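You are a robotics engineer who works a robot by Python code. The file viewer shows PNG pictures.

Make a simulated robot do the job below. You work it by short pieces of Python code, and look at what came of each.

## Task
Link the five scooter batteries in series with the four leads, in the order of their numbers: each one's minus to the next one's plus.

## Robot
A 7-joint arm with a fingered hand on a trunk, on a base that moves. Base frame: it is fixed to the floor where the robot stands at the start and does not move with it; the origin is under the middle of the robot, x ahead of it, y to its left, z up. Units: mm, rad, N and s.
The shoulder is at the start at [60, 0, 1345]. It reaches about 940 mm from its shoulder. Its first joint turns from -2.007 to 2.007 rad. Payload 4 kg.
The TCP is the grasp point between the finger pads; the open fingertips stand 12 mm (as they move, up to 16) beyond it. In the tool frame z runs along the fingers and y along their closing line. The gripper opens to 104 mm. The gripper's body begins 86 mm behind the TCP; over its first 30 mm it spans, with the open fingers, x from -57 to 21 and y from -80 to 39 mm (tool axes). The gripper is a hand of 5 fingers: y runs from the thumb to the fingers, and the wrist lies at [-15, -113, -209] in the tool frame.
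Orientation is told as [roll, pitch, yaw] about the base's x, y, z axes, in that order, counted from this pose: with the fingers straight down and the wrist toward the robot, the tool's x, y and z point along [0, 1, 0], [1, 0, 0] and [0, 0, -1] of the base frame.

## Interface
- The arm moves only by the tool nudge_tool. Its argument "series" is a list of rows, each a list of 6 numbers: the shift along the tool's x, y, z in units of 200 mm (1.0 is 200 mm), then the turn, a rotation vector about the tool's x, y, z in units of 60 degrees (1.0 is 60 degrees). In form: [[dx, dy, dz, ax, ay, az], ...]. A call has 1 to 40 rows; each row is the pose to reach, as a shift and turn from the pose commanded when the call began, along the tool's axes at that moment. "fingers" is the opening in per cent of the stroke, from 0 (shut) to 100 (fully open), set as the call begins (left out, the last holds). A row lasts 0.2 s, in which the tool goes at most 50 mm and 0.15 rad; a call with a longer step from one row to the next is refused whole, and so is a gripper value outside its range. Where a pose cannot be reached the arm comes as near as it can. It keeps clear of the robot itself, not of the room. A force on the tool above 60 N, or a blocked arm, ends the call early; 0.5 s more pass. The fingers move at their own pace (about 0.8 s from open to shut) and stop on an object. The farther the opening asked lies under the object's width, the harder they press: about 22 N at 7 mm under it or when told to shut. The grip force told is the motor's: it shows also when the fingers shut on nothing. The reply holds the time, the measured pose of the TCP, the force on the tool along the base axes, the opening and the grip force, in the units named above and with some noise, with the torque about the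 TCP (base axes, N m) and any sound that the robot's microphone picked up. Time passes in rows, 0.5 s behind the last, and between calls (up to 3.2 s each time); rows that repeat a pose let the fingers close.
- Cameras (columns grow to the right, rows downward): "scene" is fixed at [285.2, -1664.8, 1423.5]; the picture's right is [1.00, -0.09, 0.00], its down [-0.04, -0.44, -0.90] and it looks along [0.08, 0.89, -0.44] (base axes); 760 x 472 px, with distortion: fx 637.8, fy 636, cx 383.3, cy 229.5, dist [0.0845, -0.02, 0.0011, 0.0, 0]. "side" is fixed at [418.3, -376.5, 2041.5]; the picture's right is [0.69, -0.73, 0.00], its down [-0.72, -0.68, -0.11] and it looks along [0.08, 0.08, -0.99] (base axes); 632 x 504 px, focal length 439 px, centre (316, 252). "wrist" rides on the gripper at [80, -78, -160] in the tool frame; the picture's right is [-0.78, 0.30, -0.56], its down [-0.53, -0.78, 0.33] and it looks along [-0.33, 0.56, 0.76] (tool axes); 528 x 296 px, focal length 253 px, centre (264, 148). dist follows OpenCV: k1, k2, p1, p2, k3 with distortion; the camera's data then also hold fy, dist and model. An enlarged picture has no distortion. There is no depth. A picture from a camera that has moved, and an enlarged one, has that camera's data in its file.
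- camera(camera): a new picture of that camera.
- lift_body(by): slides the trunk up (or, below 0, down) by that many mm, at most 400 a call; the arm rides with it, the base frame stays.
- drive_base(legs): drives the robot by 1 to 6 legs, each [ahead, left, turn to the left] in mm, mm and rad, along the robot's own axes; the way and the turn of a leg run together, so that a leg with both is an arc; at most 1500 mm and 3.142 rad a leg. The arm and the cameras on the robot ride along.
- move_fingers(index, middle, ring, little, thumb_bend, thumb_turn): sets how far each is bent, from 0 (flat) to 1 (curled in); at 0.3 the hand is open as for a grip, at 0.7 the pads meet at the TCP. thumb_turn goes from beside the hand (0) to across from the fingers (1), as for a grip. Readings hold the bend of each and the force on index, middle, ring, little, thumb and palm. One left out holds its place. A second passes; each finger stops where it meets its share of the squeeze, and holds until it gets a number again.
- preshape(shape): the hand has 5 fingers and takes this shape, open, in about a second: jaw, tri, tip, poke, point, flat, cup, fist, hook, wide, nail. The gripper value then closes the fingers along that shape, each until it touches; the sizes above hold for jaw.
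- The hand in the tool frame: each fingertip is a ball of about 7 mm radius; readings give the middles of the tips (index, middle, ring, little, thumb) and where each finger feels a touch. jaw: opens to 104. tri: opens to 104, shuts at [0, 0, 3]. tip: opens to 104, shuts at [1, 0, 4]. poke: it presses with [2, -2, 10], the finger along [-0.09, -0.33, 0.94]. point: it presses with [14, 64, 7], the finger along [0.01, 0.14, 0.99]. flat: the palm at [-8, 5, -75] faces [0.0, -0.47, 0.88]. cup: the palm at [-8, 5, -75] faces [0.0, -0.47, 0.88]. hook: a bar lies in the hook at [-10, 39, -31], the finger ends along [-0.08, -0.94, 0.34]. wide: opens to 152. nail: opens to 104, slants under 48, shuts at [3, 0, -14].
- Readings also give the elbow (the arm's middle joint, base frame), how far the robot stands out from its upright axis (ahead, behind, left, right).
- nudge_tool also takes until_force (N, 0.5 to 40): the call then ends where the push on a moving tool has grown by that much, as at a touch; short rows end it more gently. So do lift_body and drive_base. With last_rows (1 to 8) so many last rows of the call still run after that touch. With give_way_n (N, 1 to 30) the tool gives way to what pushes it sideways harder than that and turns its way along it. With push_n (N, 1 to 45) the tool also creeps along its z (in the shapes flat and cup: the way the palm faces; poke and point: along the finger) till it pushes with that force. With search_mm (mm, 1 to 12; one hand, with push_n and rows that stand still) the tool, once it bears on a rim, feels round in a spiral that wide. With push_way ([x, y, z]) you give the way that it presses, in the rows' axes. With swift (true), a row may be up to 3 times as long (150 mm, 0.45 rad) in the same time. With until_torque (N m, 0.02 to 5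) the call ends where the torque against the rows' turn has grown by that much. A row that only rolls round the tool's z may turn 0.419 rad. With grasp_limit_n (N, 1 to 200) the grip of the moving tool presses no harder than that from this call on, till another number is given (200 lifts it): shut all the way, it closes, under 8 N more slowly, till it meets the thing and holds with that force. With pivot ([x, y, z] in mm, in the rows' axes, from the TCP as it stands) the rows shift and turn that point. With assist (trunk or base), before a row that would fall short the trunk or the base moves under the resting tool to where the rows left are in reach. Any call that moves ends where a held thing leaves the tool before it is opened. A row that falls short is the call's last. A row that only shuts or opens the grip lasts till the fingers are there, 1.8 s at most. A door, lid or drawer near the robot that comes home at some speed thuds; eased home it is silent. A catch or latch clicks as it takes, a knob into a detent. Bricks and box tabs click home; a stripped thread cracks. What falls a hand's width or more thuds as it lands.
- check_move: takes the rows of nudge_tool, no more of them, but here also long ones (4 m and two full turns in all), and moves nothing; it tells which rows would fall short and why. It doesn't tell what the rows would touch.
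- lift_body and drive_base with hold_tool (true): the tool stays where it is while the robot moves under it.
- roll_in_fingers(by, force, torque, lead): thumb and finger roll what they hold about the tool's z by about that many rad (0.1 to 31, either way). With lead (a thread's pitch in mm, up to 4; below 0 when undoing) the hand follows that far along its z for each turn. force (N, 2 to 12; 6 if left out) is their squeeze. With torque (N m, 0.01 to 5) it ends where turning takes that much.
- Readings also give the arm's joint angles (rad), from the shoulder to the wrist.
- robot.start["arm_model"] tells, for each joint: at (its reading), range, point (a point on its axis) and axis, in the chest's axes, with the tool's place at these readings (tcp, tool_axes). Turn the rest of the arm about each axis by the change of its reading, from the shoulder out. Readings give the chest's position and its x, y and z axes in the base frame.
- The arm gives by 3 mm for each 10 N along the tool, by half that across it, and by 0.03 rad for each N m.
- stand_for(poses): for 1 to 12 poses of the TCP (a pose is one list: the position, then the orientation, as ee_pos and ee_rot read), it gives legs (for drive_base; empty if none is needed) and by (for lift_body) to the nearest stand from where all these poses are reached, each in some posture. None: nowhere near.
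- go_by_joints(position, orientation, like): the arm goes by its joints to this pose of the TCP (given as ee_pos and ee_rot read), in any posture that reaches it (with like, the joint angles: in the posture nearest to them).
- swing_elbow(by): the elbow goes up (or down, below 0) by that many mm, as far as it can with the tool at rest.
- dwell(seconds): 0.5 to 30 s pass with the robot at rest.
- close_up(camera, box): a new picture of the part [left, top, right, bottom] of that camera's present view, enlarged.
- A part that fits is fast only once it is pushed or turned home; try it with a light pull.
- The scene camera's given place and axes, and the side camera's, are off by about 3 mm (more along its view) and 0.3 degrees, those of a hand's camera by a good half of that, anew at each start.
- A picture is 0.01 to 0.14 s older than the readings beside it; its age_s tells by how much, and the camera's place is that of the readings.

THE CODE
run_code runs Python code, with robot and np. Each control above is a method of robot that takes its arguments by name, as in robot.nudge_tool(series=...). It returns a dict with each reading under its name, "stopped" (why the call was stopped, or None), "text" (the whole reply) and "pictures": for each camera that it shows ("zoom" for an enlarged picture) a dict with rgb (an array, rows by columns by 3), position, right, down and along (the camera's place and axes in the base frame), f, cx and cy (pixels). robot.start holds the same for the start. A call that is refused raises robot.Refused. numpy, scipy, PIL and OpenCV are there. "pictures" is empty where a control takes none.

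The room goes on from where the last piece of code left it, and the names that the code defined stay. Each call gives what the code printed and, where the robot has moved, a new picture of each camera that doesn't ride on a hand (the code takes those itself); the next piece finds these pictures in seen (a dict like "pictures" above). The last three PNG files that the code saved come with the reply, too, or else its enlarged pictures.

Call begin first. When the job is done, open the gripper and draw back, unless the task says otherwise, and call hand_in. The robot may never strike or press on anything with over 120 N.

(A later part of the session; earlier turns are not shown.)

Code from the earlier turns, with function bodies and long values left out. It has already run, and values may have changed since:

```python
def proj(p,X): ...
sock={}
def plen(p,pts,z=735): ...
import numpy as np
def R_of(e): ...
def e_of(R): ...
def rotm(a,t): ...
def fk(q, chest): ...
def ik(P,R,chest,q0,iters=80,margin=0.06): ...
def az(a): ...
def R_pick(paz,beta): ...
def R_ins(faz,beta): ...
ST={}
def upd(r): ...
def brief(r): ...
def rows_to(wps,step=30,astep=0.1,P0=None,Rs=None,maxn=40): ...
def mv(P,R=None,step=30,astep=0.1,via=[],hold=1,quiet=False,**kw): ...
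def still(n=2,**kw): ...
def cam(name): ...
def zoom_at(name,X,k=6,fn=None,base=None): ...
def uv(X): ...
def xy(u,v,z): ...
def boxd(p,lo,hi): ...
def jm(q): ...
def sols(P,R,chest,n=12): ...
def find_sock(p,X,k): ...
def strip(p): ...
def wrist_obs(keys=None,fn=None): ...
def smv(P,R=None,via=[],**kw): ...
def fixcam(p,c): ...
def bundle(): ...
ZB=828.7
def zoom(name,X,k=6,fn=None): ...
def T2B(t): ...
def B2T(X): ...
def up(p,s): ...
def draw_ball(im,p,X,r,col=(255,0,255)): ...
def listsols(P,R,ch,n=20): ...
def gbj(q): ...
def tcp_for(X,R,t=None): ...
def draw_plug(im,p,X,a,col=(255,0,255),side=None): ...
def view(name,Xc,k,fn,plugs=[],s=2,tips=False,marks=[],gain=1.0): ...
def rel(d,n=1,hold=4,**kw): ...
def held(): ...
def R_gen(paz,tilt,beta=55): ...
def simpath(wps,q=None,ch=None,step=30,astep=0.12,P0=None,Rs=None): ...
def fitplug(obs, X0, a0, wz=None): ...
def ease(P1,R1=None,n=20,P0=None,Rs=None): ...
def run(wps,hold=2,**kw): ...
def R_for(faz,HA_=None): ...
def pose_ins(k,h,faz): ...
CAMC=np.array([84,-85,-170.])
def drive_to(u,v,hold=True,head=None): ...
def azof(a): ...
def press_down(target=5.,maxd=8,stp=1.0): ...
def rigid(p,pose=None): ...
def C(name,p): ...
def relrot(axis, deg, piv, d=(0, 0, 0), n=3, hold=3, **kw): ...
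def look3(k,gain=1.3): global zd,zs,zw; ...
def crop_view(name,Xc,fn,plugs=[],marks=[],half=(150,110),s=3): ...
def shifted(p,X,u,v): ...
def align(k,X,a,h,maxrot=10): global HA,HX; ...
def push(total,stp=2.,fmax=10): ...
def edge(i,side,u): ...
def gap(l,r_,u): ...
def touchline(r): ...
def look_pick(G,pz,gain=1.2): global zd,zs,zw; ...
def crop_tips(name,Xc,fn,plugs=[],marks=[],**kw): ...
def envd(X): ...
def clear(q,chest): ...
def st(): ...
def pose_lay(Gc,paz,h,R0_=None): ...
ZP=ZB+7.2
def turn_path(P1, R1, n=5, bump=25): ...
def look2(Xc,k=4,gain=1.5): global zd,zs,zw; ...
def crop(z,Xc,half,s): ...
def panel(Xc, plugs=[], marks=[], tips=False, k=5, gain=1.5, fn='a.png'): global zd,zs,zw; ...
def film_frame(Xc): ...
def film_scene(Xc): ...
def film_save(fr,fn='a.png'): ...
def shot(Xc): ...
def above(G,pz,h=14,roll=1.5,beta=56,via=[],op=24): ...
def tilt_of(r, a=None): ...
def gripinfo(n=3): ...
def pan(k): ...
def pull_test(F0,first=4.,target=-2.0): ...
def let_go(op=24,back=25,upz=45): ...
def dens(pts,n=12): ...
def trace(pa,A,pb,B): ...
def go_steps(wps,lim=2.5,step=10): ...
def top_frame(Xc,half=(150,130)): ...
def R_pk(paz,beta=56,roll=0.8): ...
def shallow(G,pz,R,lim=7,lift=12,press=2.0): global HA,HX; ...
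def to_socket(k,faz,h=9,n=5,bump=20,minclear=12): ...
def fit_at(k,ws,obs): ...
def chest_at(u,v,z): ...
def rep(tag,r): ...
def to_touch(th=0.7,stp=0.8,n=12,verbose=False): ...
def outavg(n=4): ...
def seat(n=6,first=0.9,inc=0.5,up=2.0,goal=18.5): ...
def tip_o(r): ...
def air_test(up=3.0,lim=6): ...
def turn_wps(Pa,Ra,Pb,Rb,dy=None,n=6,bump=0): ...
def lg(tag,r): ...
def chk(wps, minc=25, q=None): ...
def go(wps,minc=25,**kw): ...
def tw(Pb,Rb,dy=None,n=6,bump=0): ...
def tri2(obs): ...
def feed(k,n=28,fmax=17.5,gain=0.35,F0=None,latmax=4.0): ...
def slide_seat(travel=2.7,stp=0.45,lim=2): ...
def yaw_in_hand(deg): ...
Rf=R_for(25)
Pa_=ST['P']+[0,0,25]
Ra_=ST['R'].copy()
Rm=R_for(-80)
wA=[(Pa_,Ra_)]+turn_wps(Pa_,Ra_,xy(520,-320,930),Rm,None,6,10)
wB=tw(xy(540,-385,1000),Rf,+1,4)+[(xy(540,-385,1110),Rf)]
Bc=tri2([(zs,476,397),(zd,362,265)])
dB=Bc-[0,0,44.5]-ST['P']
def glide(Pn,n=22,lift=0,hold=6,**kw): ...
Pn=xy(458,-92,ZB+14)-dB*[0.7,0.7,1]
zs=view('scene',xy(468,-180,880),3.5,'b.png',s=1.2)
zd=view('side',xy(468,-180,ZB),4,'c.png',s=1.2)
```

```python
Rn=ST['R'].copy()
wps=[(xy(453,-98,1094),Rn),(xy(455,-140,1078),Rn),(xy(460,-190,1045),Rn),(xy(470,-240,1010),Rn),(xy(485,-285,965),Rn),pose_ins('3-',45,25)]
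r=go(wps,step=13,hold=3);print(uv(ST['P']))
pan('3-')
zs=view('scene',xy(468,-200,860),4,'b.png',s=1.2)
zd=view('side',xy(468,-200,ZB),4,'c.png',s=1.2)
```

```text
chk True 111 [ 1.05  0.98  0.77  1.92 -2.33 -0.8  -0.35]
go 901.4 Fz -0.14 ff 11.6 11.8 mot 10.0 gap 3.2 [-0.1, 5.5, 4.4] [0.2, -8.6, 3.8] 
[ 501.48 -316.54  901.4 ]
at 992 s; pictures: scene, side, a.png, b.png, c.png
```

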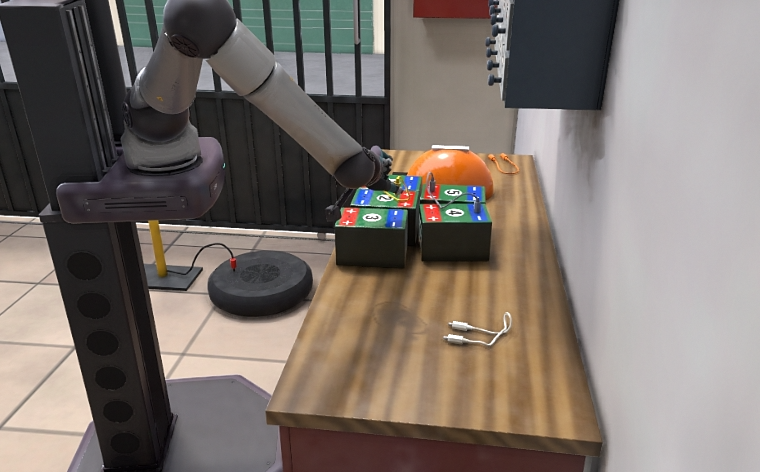

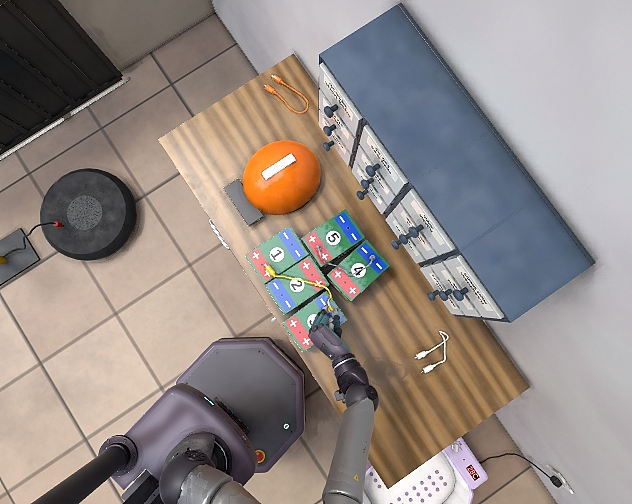

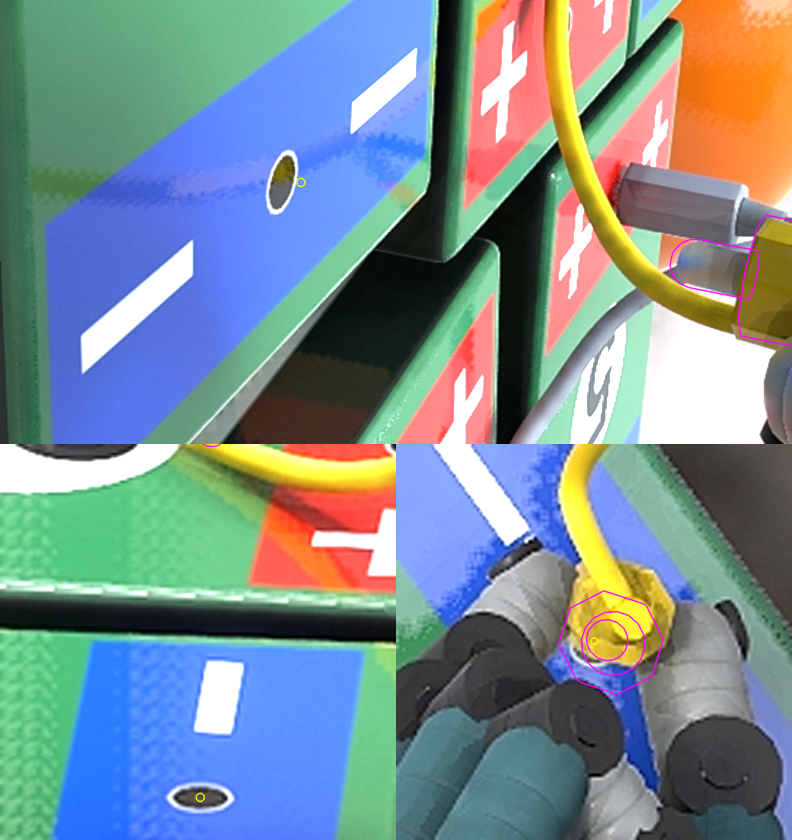

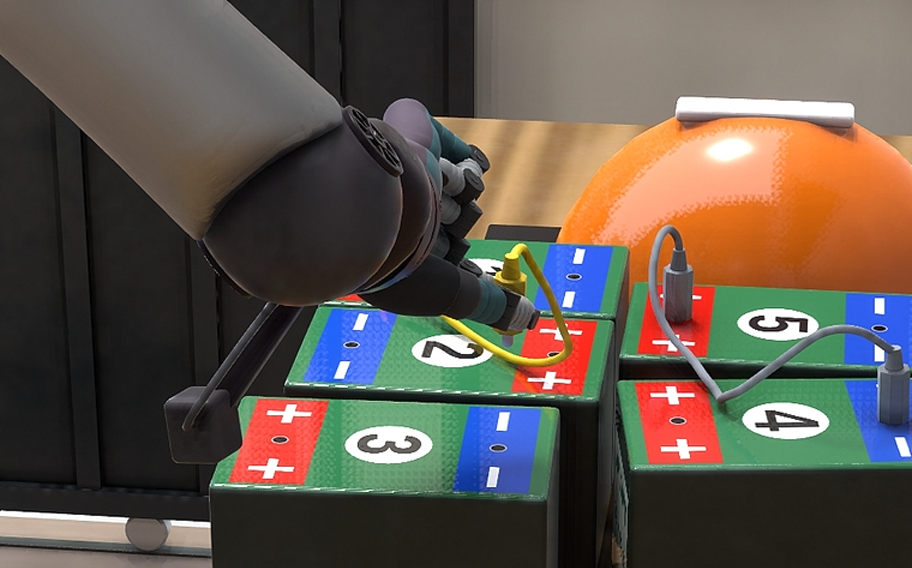

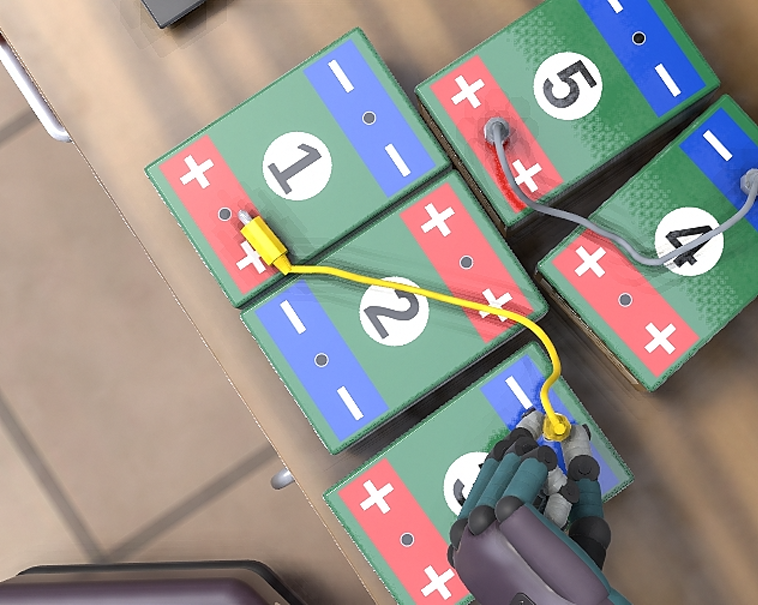

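```python
r=go([pose_ins('3-',9,25)],step=10,hold=3)
pan('3-')
```

```text
chk True 77 [ 1.03  1.08  0.74  1.89 -2.35 -0.76 -0.41]
go 865.3 Fz -0.46 ff 11.4 11.7 mot 9.6 gap 3.2 [-0.2, 5.8, 5.0] [-0.3, -9.3, 3.8]
at 993 s; pictures: scene, side, a.png
```

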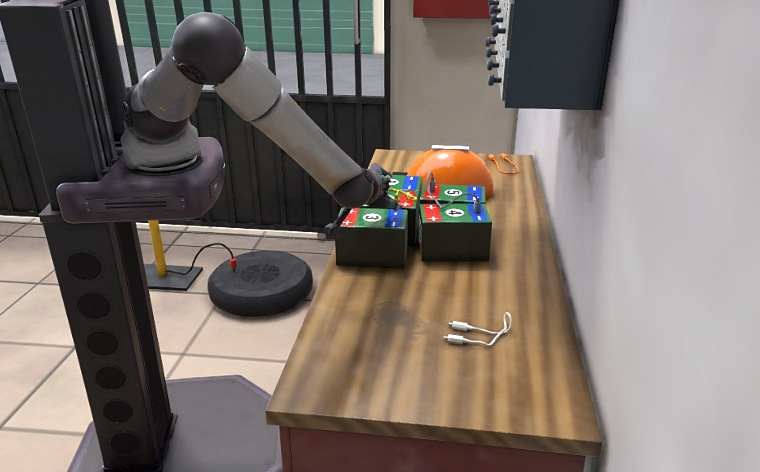

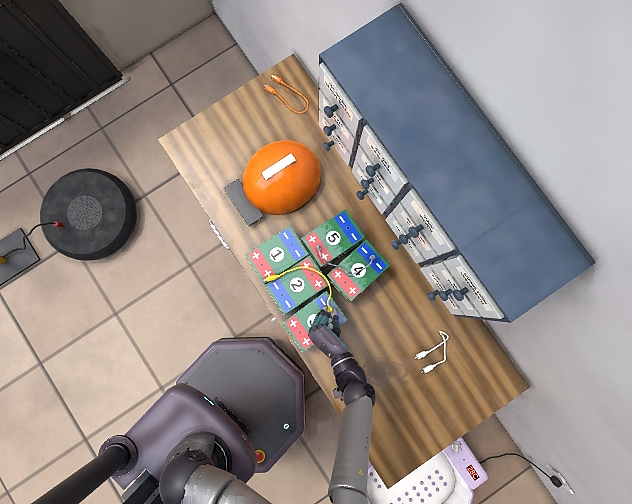

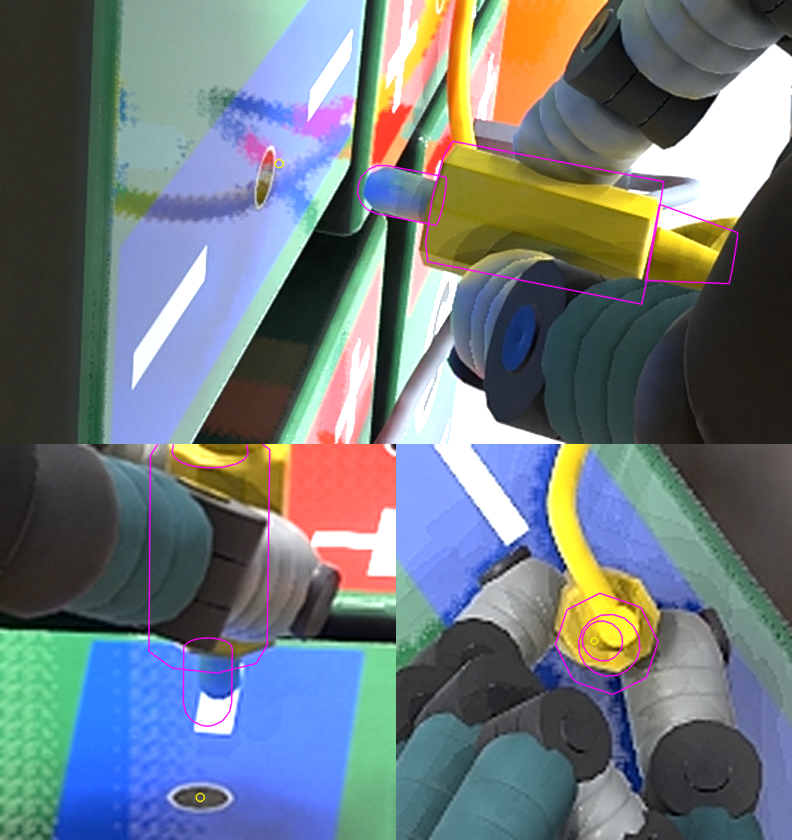

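```python
X,a=fit_at('3-',(265,178),[('w',385,190,20),('w',648,247,-12.7),('s',220,681,20),('s',228,445,-12.7),('d',609,620,-12.7)])
r=align('3-',X,a,2.5);lg('al',r)
panel(sock['3-']+[0,0,15],[held()],[sock['3-']],k=4.5)
```

```text
res [-0.4 -0.  -0.7  1.  -0.  -0.2 -0.4 -0.7 -0.6  0.1]
axis [-0.    0.08 -1.  ] tip-sock [ 2.88  5.41 10.13]
pos [417.0, -421.2, 856.9] rot [-0.949, -0.031, 2.003] F [-0.23, -0.35, -0.7] gap 3.2 ff 9.8 stop None
   | touch: [[0.5, 5.4, 5.3], -, -, -, [-0.2, -9.2, 4.3]]
[11.5, 0.0, 0.0, 0.0, 11.7, 0.0]
al 856.9 Fz -0.7 ff 11.5 11.7 mot 9.8 gap 3.2 [0.5, 5.4, 5.3] [-0.2, -9.2, 4.3]
at 994 s; pictures: scene, side, a.png
```

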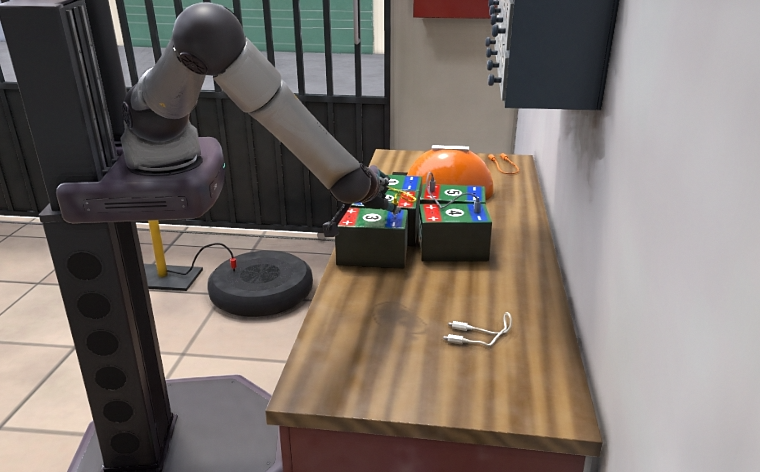

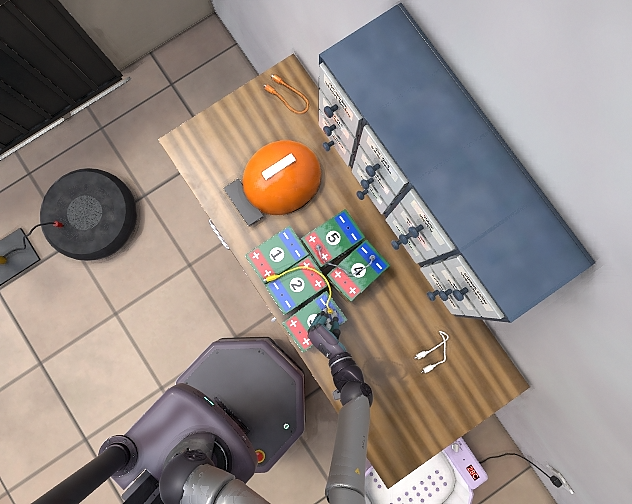

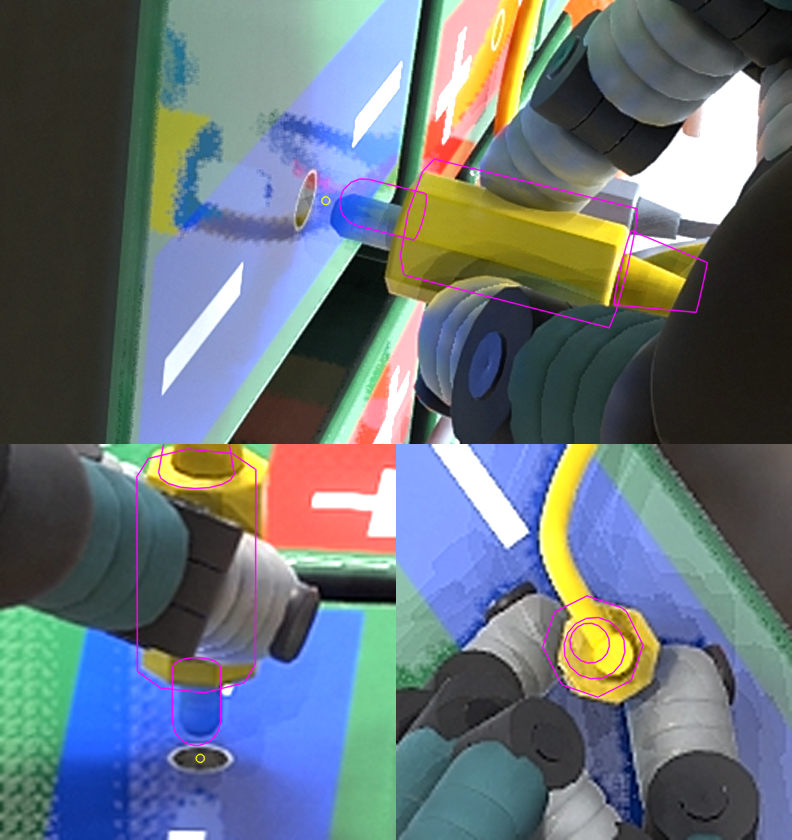

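```python
X,a=fit_at('3-',(305,200),[('w',354,217,20),('w',615,268,-12.7),('s',201,718,20),('s',206,468,-12.7),('d',609,655,-12.7)])
r=align('3-',X,a,1.2);lg('al',r)
assert min(r['finger forces'][0],r['finger forces'][4])>10
F0,ok=feed('3-');print(ok)
panel(sock['3-']+[0,0,15],[],[sock['3-']],k=4.5)
```

```text
res [-0.6 -0.1 -0.3  1.4  0.  -0.3 -0.7 -0.3 -0.9 -0.2]
axis [ 0.01 -0.   -1.  ] tip-sock [ 0.09 -0.78  2.98]
pos [416.0, -421.6, 855.8] rot [-0.938, -0.037, 2.005] F [0.21, 0.14, 0.6] gap 3.2 ff 10.0 stop None
   | touch: [[-0.1, 6.0, 5.4], -, -, -, [0.1, -9.2, 4.7]]
[11.5, 0.1, 0.0, 0.1, 11.7, 0.0]
al 855.8 Fz 0.6 ff 11.5 11.7 mot 10.0 gap 3.2 [-0.1, 6.0, 5.4] [0.1, -9.2, 4.7] 
[ 0.   0.  -0.8] 856.3 F [-0.1  0.3 -0.3] 11.5 11.8 [[-0.6, 6.2, 4.5], [-0.6, -8.8, 4.1]]
[ 0.   0.  -1.6] 853.1 F [-0.2  0.3  0.2] 11.5 11.7 [[-0.3, 6.1, 5.4], [-0.2, -9.4, 3.7]]
[ 0.   0.  -2.4] 852.6 F [-0.8  0.2  0.6] 11.5 11.6 [[0.7, 6.5, 5.7], [0.0, -8.9, 4.1]]
[-0.3  0.1 -3.2] 853.1 F [-0.4 -0.2  1.6] 11.4 11.5 [[0.0, 6.3, 4.9], [0.0, -9.0, 4.0]]
[-0.3  0.1 -4. ] 851.4 F [-0.6  0.3  1.6] 11.8 11.2 [[0.1, 6.0, 6.0], [-0.1, -7.5, 4.6]]
[-0.5  0.2 -4.8] 851.0 F [-0.5  0.   2.7] 18.7 17.7 [[0.5, 6.5, 6.3], [-0.1, -7.8, 5.1]]
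[-0.7  0.2 -5.6] 850.5 F [-0.3 -0.6  4.2] 21.1 21.2 [[0.1, 5.3, 5.8], [-0.2, -8.2, 4.9]]
[-0.8 -0.  -6.8] 850.3 F [-0.3 -0.3  5.3] 21.0 20.9 [[-0.3, 5.6, 5.8], [-0.8, -7.6, 5.3]]
[-0.8 -0.  -8. ] 849.4 F [-0.5 -0.8  6. ] 21.0 21.5 [[-0.1, 5.9, 5.5], [-1.3, -8.2, 4.5]]
[-1.  -0.3 -9.2] 849.0 F [-0.8 -0.6  7.2] 23.0 22.5 [[-0.1, 5.5, 5.8], [-0.3, -7.8, 5.2]]
[ -1.2  -0.5 -10.4] 847.8 F [-0.4 -0.6  9.1] 22.6 22.5 [[-0.1, 6.0, 5.9], [-1.1, -7.4, 4.5]]
[ -1.4  -0.7 -11.6] 847.5 F [-0.4 -0.5 10.2] 22.9 22.2 [[0.4, 5.3, 5.4], [-1.6, -8.0, 5.2]]
[ -1.5  -0.9 -12.8] 846.5 F [-1.  -0.3 12.4] 22.8 22.3 [[-0.5, 5.7, 5.0], [-1.4, -8.1, 5.3]]
[ -1.9  -1.  -14. ] 845.4 F [-0.4  0.  10.9] 22.5 22.0 [[0.0, 6.6, 5.4], [-0.4, -8.0, 4.9]]
[ -1.9  -1.  -15.2] 844.5 F [-0.  -0.9  9.8] 22.5 22.8 [[0.0, 6.0, 4.9], [-1.3, -8.0, 4.9]] heard: snap
[ -1.9  -1.3 -16.4] 843.5 F [ 0.1 -0.5 11.3] 21.9 22.4 [[0.1, 6.4, 4.9], [-0.9, -8.1, 5.4]]
[ -1.9  -1.3 -17.6] 843.3 F [ 0.  -0.5 13. ] 22.3 22.4 [[0.1, 5.6, 4.4], [-0.8, -7.9, 5.0]]
True
at 1013 s; pictures: scene, side, a.png
```

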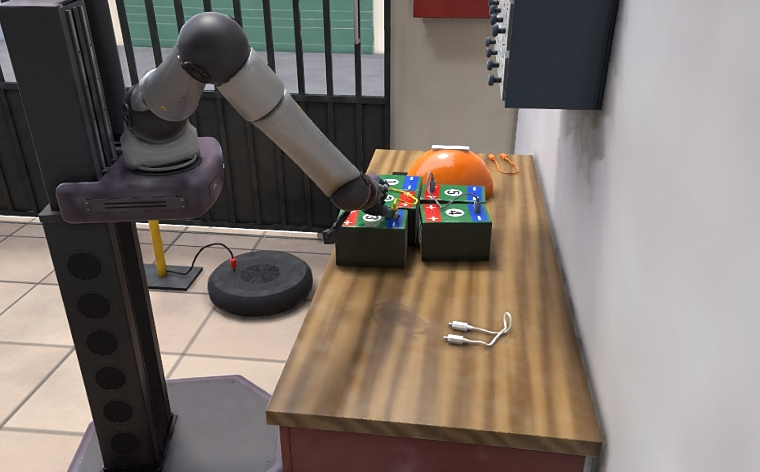

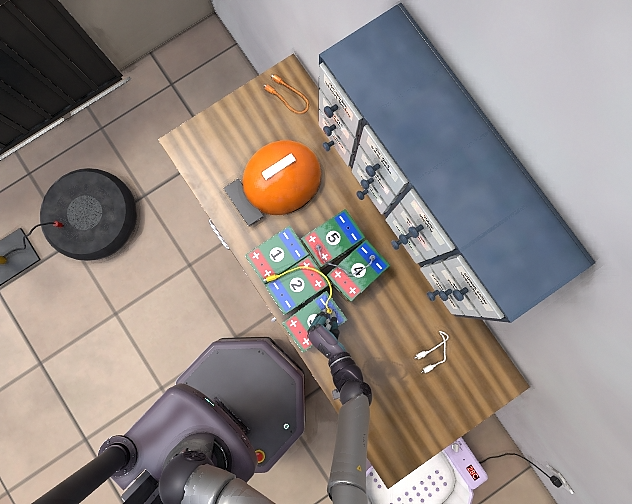

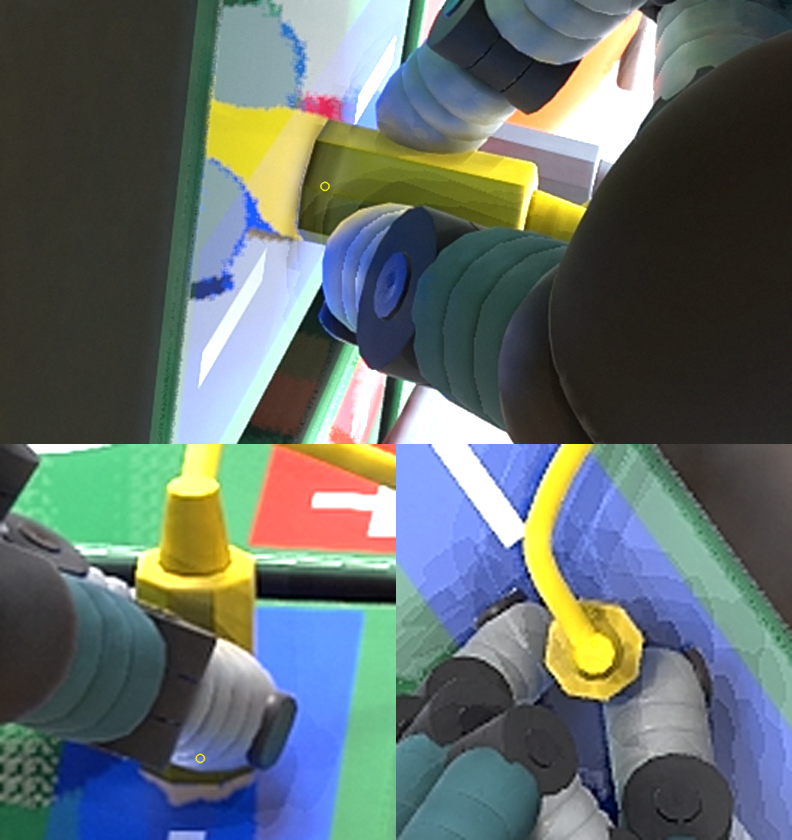

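```python
pull_test(F0)
def release(up=55,back=20):
    r=still(4,fingers=24)
    h=-ST['R'][:,2].copy();h[2]=0;h/=np.linalg.norm(h)
    r=rel(h*back*0.6+[0,0,10],n=3,hold=0);r=rel(h*back*0.4+[0,0,up-10],n=4,hold=1);lg('free',r)
release()
zs=view('scene',xy(468,-200,840),4.5,'b.png',s=1.3)
zd=view('side',xy(468,-200,ZB),4.5,'c.png',s=1.5)
```

```text
pull [ 0.38 -0.22  6.95] []
pull [0.3  0.42 3.56] []
pull [0.45 0.81 0.23] []
pull [ 0.47  1.02 -0.76] []
pull [-0.45  0.9  -3.45] []
free 900.5 Fz 0 ff 0.1 0.0 mot 0.0 gap 27.7 None None
at 1022 s; pictures: scene, side, b.png, c.png
```

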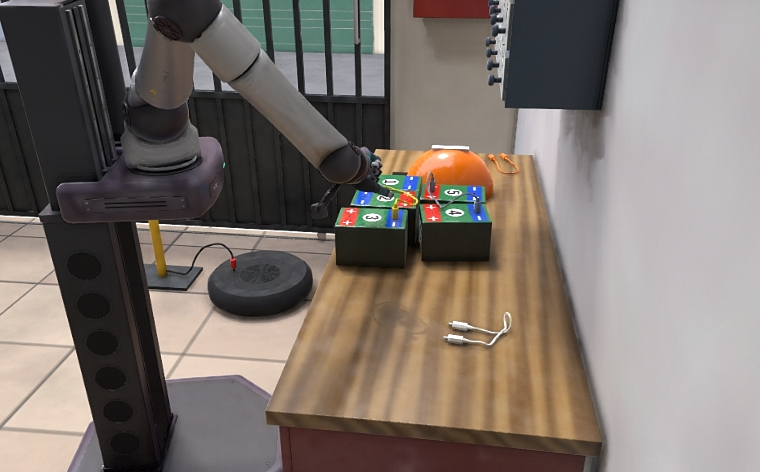

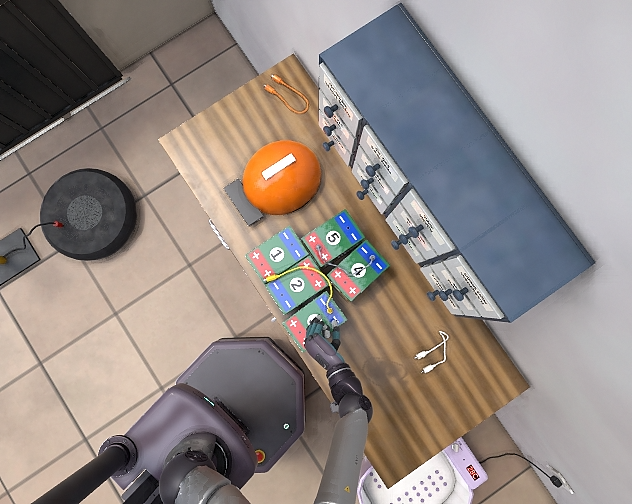

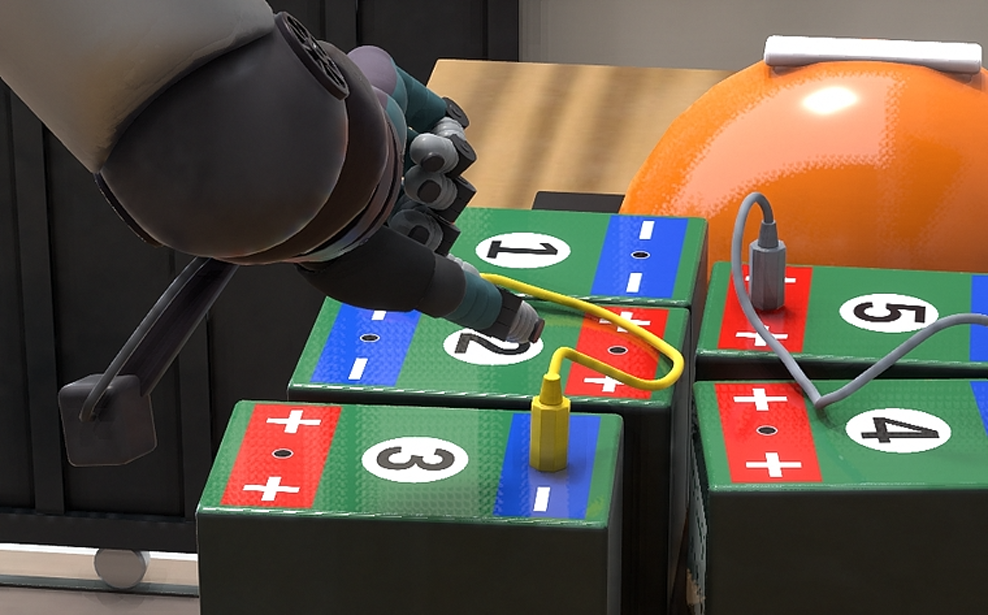

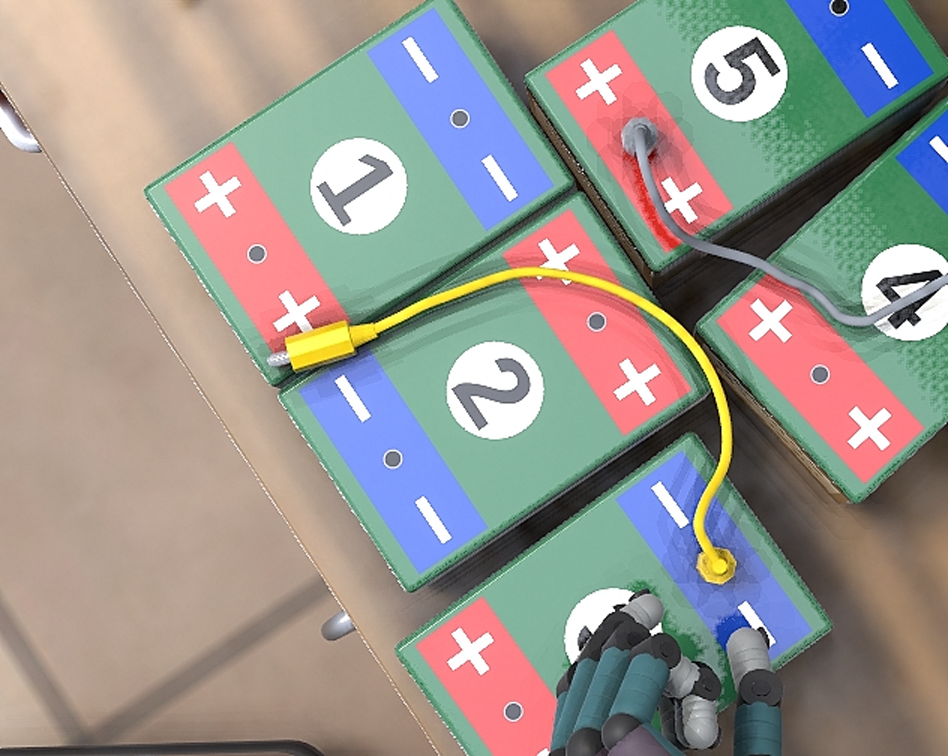

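```python
Xa,aa=fitplug([(zd,268,360,22.5),(zd,375,331,-22)],xy(417,-152,ZP),az(150),wz=ZP+0.8);print(Xa,uv(Xa),azof(aa))
pz=azof(aa);G=Xa.copy();G[2]=ZP
R=R_pk(pz,56,0.8)
w0=[(ST['P']+[0,0,40],ST['R'].copy())]
wA=w0+turn_wps(*w0[-1],tcp_for(G+[0,0,70],R),R,None,8,15)
q=simpath(wA+[(tcp_for(G,R),R)])
Gs=np.r_[gap('2','3',425)[0][:2],ZP];R2=R_pk(78.5,56,0.8)
wS=turn_wps(tcp_for(G+[0,0,15],R),R,tcp_for(Gs,R2),R2,None,4,5)
q=simpath(wS,q=q,P0=tcp_for(G,R),Rs=R)
P2=tcp_for(Gs,R2)
for nm,X in [('3-',sock['3-']),('4+',sock['4+'])]: print(nm,R2.T@(X+[0,0,30]-P2))
```

```text
res [ 0.1 -0.  -0.1  0. ]
[ 376.93 -242.88  836.71] [ 420.59 -155.26  836.71] 148.69101816441818
[ 397. -431.  940.] True [ 1.12  0.79  0.81  2.01 -2.33 -0.83 -0.29] cl 140
[ 394. -408.  942.] True [ 1.    0.65  0.79  2.06 -2.28 -0.71 -0.03] cl 163
[ 392. -384.  943.] True [ 0.83  0.54  0.72  2.05 -2.29 -0.65  0.3 ] cl 175
[ 390. -361.  942.] True [ 0.63  0.49  0.61  2.   -2.37 -0.65  0.68] cl 185
[ 388. -337.  940.] True [ 0.45  0.5   0.51  1.93 -2.46 -0.69  1.04] cl 175
[ 386. -314.  934.] True [ 0.32  0.55  0.43  1.85 -2.51 -0.75  1.34] cl 156
[ 383. -291.  927.] True [ 0.24  0.62  0.38  1.77 -2.5  -0.82  1.56] cl 138
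[ 381. -267.  918.] True [ 0.21  0.7   0.36  1.72 -2.45 -0.87  1.73] cl 126
[ 379. -244.  909.] True [ 0.2   0.79  0.36  1.68 -2.37 -0.91  1.84] cl 124
[ 379. -244.  839.] True [ 0.2   0.95  0.36  1.65 -2.36 -0.81  1.73] cl 59
[ 373. -271.  854.] True [ 0.37  0.85  0.44  1.87 -2.13 -0.6   1.65] cl 64
[ 368. -298.  851.] True [ 0.6   0.86  0.63  2.06 -1.73 -0.34  1.36] cl 72
[ 363. -325.  846.] True [ 0.59  0.79  0.55  2.22 -0.88 -0.41  0.73] cl 67
[ 357. -352.  839.] True [ 0.43  0.74  0.37  2.35 -0.42 -0.64  0.6 ] cl 59
3- [-31.1   76.54 -46.42]
4+ [  1.02 156.23 -26.1 ]
at 1022 s; pictures: none, as the robot has not moved
```

```python
HAND=[((0,-14,3),(2,-36,-25),10),((2,-36,-25),(5,-50,-65),13),((5,-50,-65),(3,-58,-110),20),((0,12,4),(2,30,-12),9),((2,30,-12),(4,42,-35),10),((4,42,-35),(6,28,-85),12),((0,20,-90),(0,-50,-115),24),((0,-30,-125),(-15,-113,-209),38),((84,-85,-170),(30,-100,-190),20)]
def hand_clear(P,R,X):
    t=R.T@(X-P);m=1e9
    for a,b,r_ in HAND:
        a=np.array(a,float);b=np.array(b,float);s=np.clip((t-a)@(b-a)/((b-a)@(b-a)),0,1);m=min(m,np.linalg.norm(t-a-s*(b-a))-r_)
    return m
def plug_clear(P,R,k): return min(hand_clear(P,R,sock[k]+[0,0,h])-r_ for h,r_ in [(10,7),(22,7),(33,4)])
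HA=yaw_in_hand(-4);HX=np.array([1.5,-1.2,4.0])
for faz in (-90,-75,-60,-45,-30,-15,0,15,30,45,60):
    P,R_=pose_ins('4+',-11,faz);print(faz,[round(plug_clear(P,R_,k)) for k in ('3-','5+','4-')],uv(P+R_@CAMC).round())
r=go(wA,hold=0,fingers=22)
r=go([(tcp_for(G+[0,0,10],R),R)],step=15,hold=3)
HA=ST['R'].T@az(pz);HX=np.array([0.8,0,3.9])
panel(G,[(G,az(pz))],tips=True,k=4.5,gain=1.1)
```

```text
-90 [48, 26, 53] [ 457. -110.  864.]
-75 [37, 29, 62] [ 418. -148.  864.]
-60 [26, 42, 70] [ 390. -195.  864.]
-45 [6, 49, 75] [ 375. -247.  864.]
-30 [-8, 54, 78] [ 375. -302.  864.]
-15 [-2, 63, 81] [ 388. -355.  864.]
0 [11, 75, 83] [ 415. -402.  864.]
15 [9, 84, 79] [ 453. -441.  864.]
30 [8, 93, 76] [ 499. -469.  864.]
45 [11, 97, 73] [ 552. -484.  864.]
60 [16, 100, 66] [ 606. -485.  864.]
chk True 124 [ 0.2   0.79  0.36  1.68 -2.37 -0.91  1.84]
go 909.0 Fz 0 ff 0.0 0.0 mot 0.0 gap 21.0 None None 
chk True 69 [ 0.2   0.93  0.37  1.66 -2.36 -0.83  1.75]
go 847.7 Fz -0.01 ff 0.0 0.0 mot 0.0 gap 21.0 None None
at 1028 s; pictures: scene, side, a.png
```

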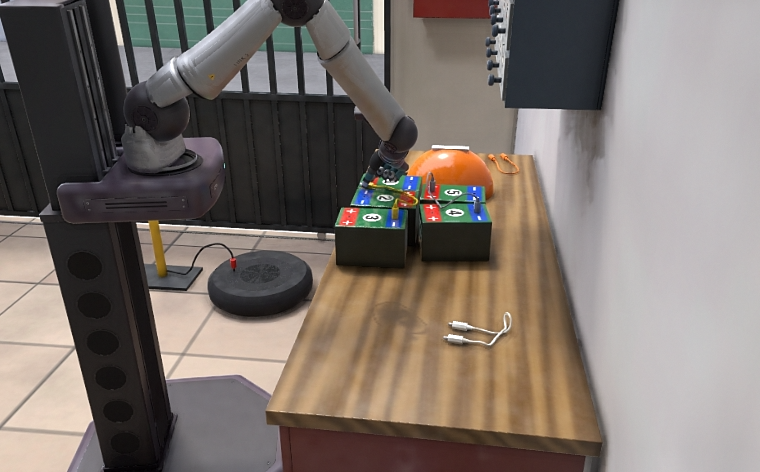

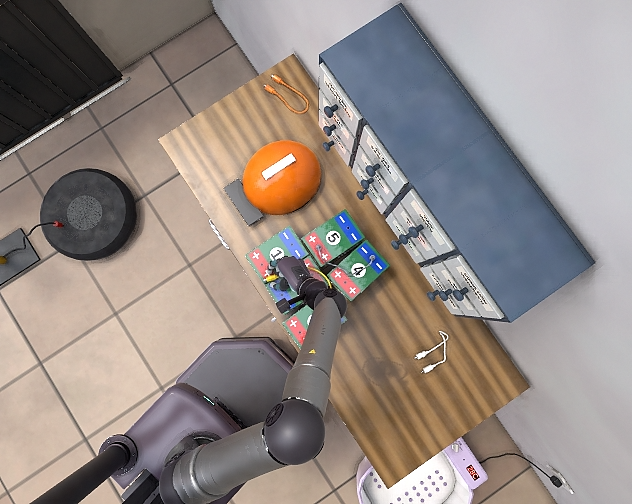

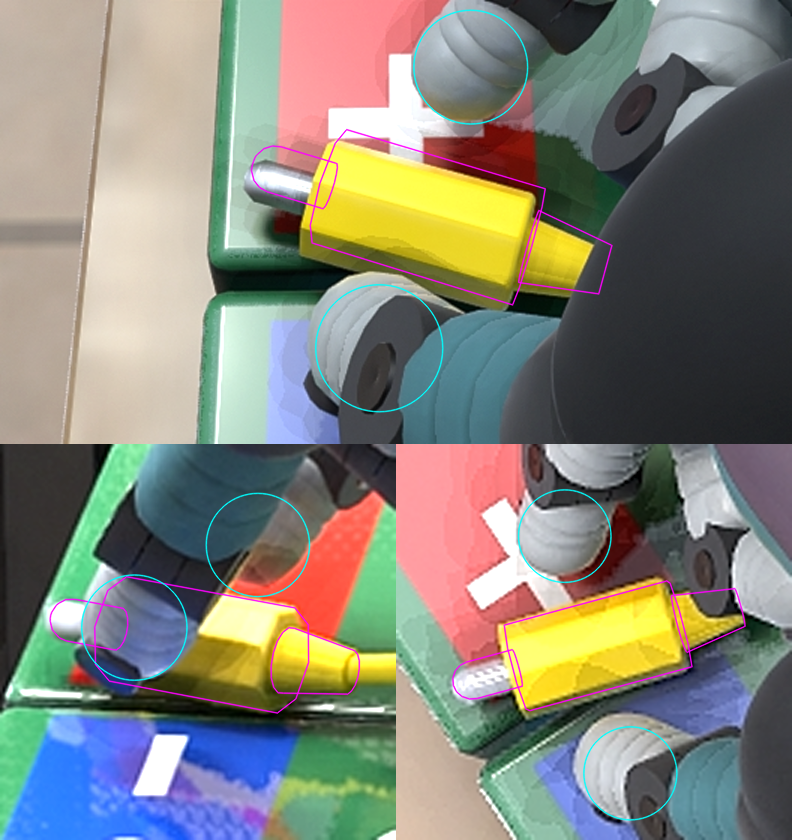

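```python
r=rel([-0.8,-0.3,-4.5],n=2,hold=2)
r=to_touch(th=1.5,stp=0.7);lg('touch',r)
r=still(7,fingers=0,grasp_limit_n=6);lg('sq',r)
r=rel([0,0,12],n=2,hold=0);lg('up',r)
HX=np.array([0.8,0,3.9])+np.array([-HA[2],0,HA[0]])*0.8
Gs=np.r_[gap('2','3',428)[0][:2],ZP]
P1,R1=pose_lay(Gs,78.5,5)
r=go(tw(P1,R1,None,5,10),hold=3)
panel(Gs,[held()],[Gs-[0,0,7.2]],tips=True,k=4.5,gain=1.1)
```

```text
touch 840.1 Fz 2.58 ff 1.7 1.0 mot 0.1 gap 23.1 [-4.8, 19.5, 10.9] [-7.3, -20.6, 12.0] 
sq 839.8 Fz 1.79 ff 3.2 4.3 mot 2.3 gap 11.8 [-0.4, 8.6, 4.1] [-1.4, -8.9, 5.9] 
up 852.4 Fz 0 ff 2.8 2.8 mot 2.7 gap 11.8 [-0.5, 7.5, 3.9] [-0.2, -6.8, 4.0] 
chk True 65 [ 0.42  0.71  0.36  2.35 -0.46 -0.62  0.65]
go 843.4 Fz -0.04 ff 3.0 2.8 mot 2.8 gap 11.0 [0.5, 8.2, 4.5] [1.5, -7.3, 4.9]
at 1042 s; pictures: scene, side, a.png
```

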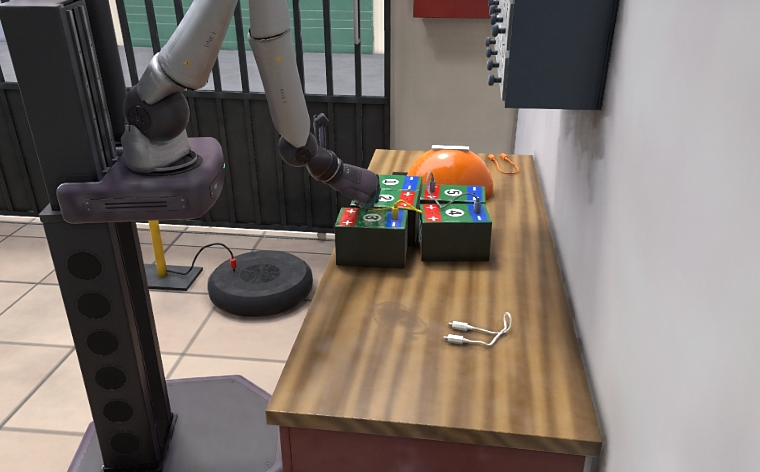

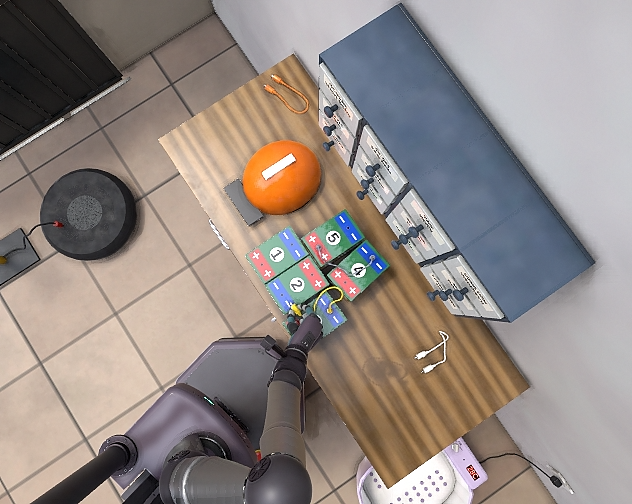

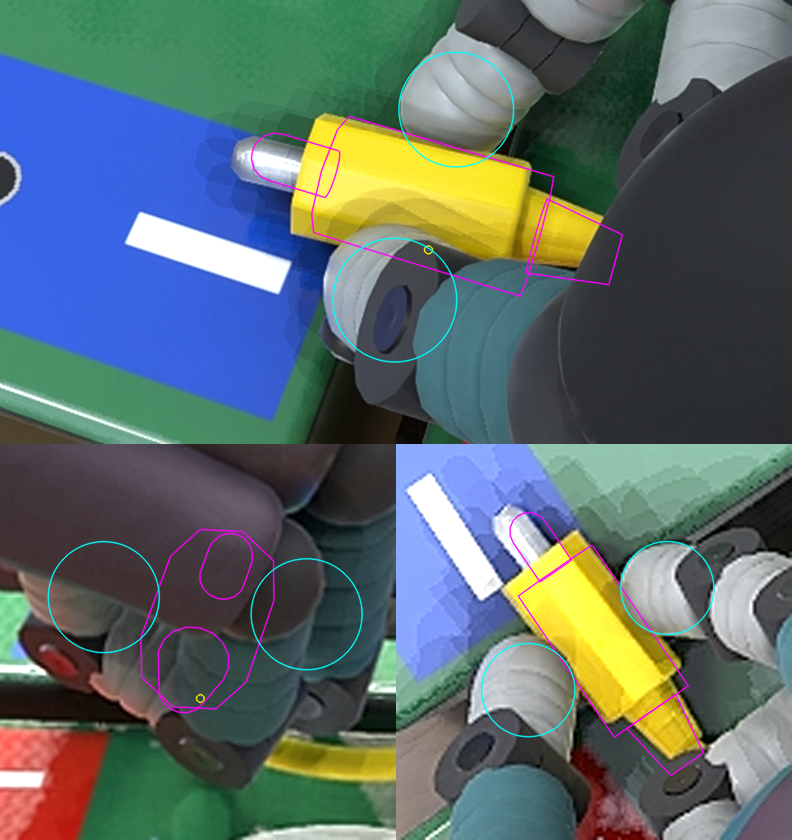

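```python
def slide_to(zt,minv=2.2,maxv=6.0,stp=0.45,lim=2,Fmax=8.5):
    r=still(1,fingers=0,grasp_limit_n=lim)
    r=to_touch(th=0.6,stp=0.6);lg('contact',r);tot=0
    while tot<maxv:
        r=rel([0,0,-stp],hold=3);tot+=stp;F=r['mean force'][2];N=(r['finger forces'][0]+r['finger forces'][4])/2;to=tip_o(r)
        print('%.2f'%tot,r['ee_pos'][2],'F',F,'N %.1f'%N,'ratio %.2f'%(F/N),to,r['touch'][0],r['touch'][4])
        if F>Fmax or (tot>=minv and r['ee_pos'][2]<=zt) or (to and to[1]>17.3):break
    return r
r=slide_to(839.0,minv=3.0)
view('wrist',Gs,4.5,'a.png',[held()],s=1.5,gain=1.1);
```

```text
contact 840.3 Fz 1.9 ff 2.6 2.7 mot 2.4 gap 12.8 [0.4, 7.6, 3.4] [1.1, -7.4, 4.1] 
0.45 840.2 F 2.8 N 2.5 ratio 1.10 (2.8, 15.0) [0.5, 7.6, 4.0] [0.8, -7.4, 3.7]
0.90 838.3 F 2.86 N 2.7 ratio 1.06 (2.6, 14.4) [0.1, 8.2, 4.3] [1.5, -6.1, 3.0]
1.35 838.3 F 3.06 N 2.7 ratio 1.15 (2.3, 14.7) [-0.1, 7.9, 3.8] [1.0, -6.7, 2.3]
1.80 838.2 F 2.99 N 2.8 ratio 1.09 (3.0, 15.8) [0.2, 8.0, 4.3] [0.8, -7.8, 3.6]
2.25 838.2 F 3.25 N 2.7 ratio 1.20 (2.5, 15.1) [0.0, 7.9, 3.7] [1.0, -7.2, 3.0]
2.70 837.8 F 3.76 N 3.2 ratio 1.16 (3.1, 16.1) [0.9, 8.4, 5.6] [0.7, -7.5, 2.9]
3.15 837.7 F 4.45 N 3.8 ratio 1.19 (3.4, 18.5) [0.4, 10.8, 6.7] [0.3, -7.1, 2.0]
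at 1055 s; pictures: scene, side, a.png
```

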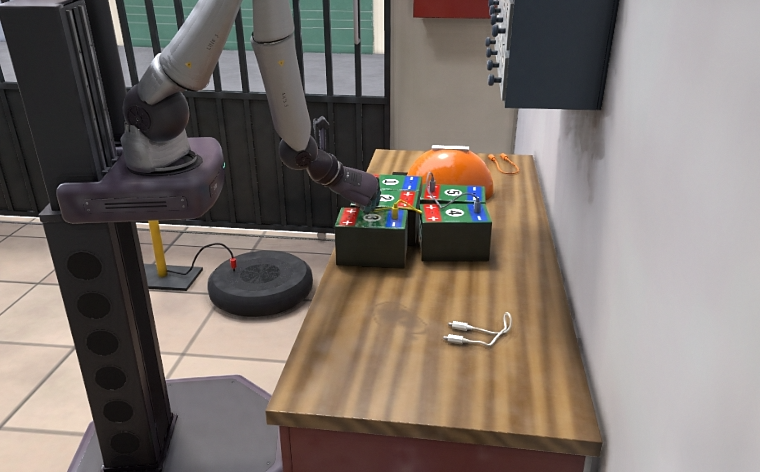

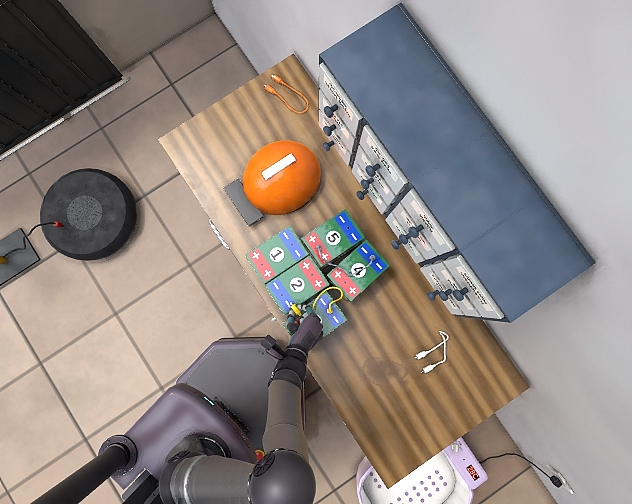

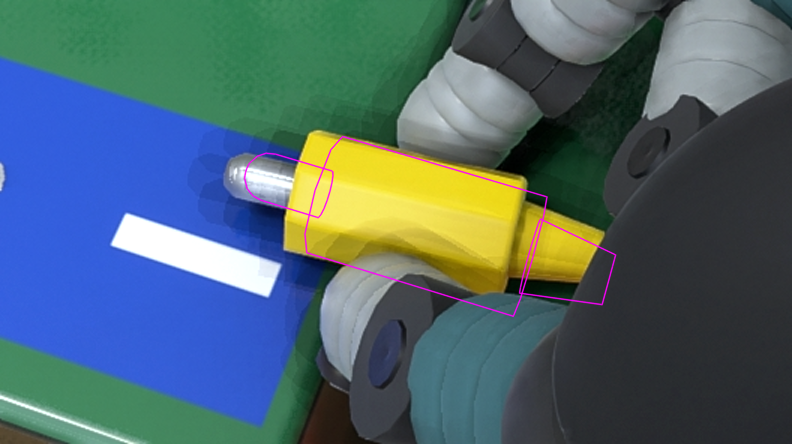

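```python
r=rel([0,0,1.2],n=1,hold=2);lg('unload',r)
r=still(5,fingers=0,grasp_limit_n=200);lg('sq',r)
r=rel([0,0,5],n=2,hold=2);lg('up',r)
for i in range(2): r=still(5,fingers=0,grasp_limit_n=200);lg('hold',r);print(tip_o(r))
HA=yaw_in_hand(-4);HX=np.array([0.8,0,3.9])+HA*2.0+np.array([0.56,0,-0.83])*0.5
view('wrist',held()[0],4.5,'a.png',[held()],s=1.5,gain=1.1)
zd=view('side',xy(490,-270,ZB),5,'c.png',s=1.2)
Pa_=ST['P']+[0,0,40];Ra_=ST['R'].copy()
Pe,Re=pose_ins('4+',45,-65)
wA=[(Pa_,Ra_)]+turn_wps(Pa_,Ra_,Pe,Re,None,8,30)
q=simpath(wA+[pose_ins('4+',-11,-65)]);print([[round(plug_clear(P,R_,k)) for k in ('3-','5+')] for P,R_ in wA])
```

```text
unload 837.9 Fz 2.27 ff 3.2 2.8 mot 2.1 gap 13.6 [-0.3, 8.9, 5.2] [0.8, -6.9, 3.4] 
sq 837.9 Fz 2.64 ff 20.5 19.9 mot 21.8 gap 10.1 [0.8, 8.8, 4.4] [0.9, -6.9, 3.0] 
up 841.3 Fz 0.1 ff 9.0 9.0 mot 9.4 gap 10.0 [1.0, 7.8, 3.9] [2.7, -7.0, 2.5] 
hold 841.3 Fz -0.02 ff 9.1 9.1 mot 9.8 gap 10.0 [0.1, 8.3, 4.3] [1.2, -6.6, 3.2] 
(2.8, 15.0)
hold 841.3 Fz -0.15 ff 9.5 9.3 mot 9.8 gap 10.7 [1.1, 8.4, 3.5] [1.6, -6.9, 2.6] 
(1.8, 15.3)
[ 360. -354.  881.] True [ 0.48  0.56  0.43  2.37 -0.5  -0.51  0.74] cl 82
[ 378. -359.  895.] True [ 0.34  0.45  0.36  2.29 -0.42 -0.29  0.64] cl 116
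[ 397. -364.  908.] True [ 0.06  0.39  0.15  2.21 -0.29 -0.13  0.48] cl 141
[ 415. -370.  917.] True [-0.35  0.39 -0.24  2.13 -0.2  -0.03  0.34] cl 158
[ 433. -375.  921.] True [-0.71  0.48 -0.58  2.07 -0.19  0.    0.3 ] cl 168
[ 452. -380.  922.] True [-0.94  0.62 -0.81  2.03 -0.21 -0.01  0.28] cl 165
[ 470. -385.  918.] True [-1.09  0.81 -0.98  2.   -0.2  -0.06  0.28] cl 153
[ 488. -390.  911.] True [-1.19  1.04 -1.1   1.98 -0.16 -0.14  0.29] cl 118
[ 507. -395.  902.] True [-1.26  1.32 -1.2   1.95 -0.07 -0.22  0.3 ] cl 72
[ 507. -395.  846.] True [-1.26  1.49 -1.15  1.91  0.04 -0.25  0.36] cl 16
[[53, 152], [57, 141], [57, 132], [58, 124], [56, 118], [54, 110], [55, 99], [59, 88], [54, 75]]
at 1061 s; pictures: scene, side, a.png, c.png
```

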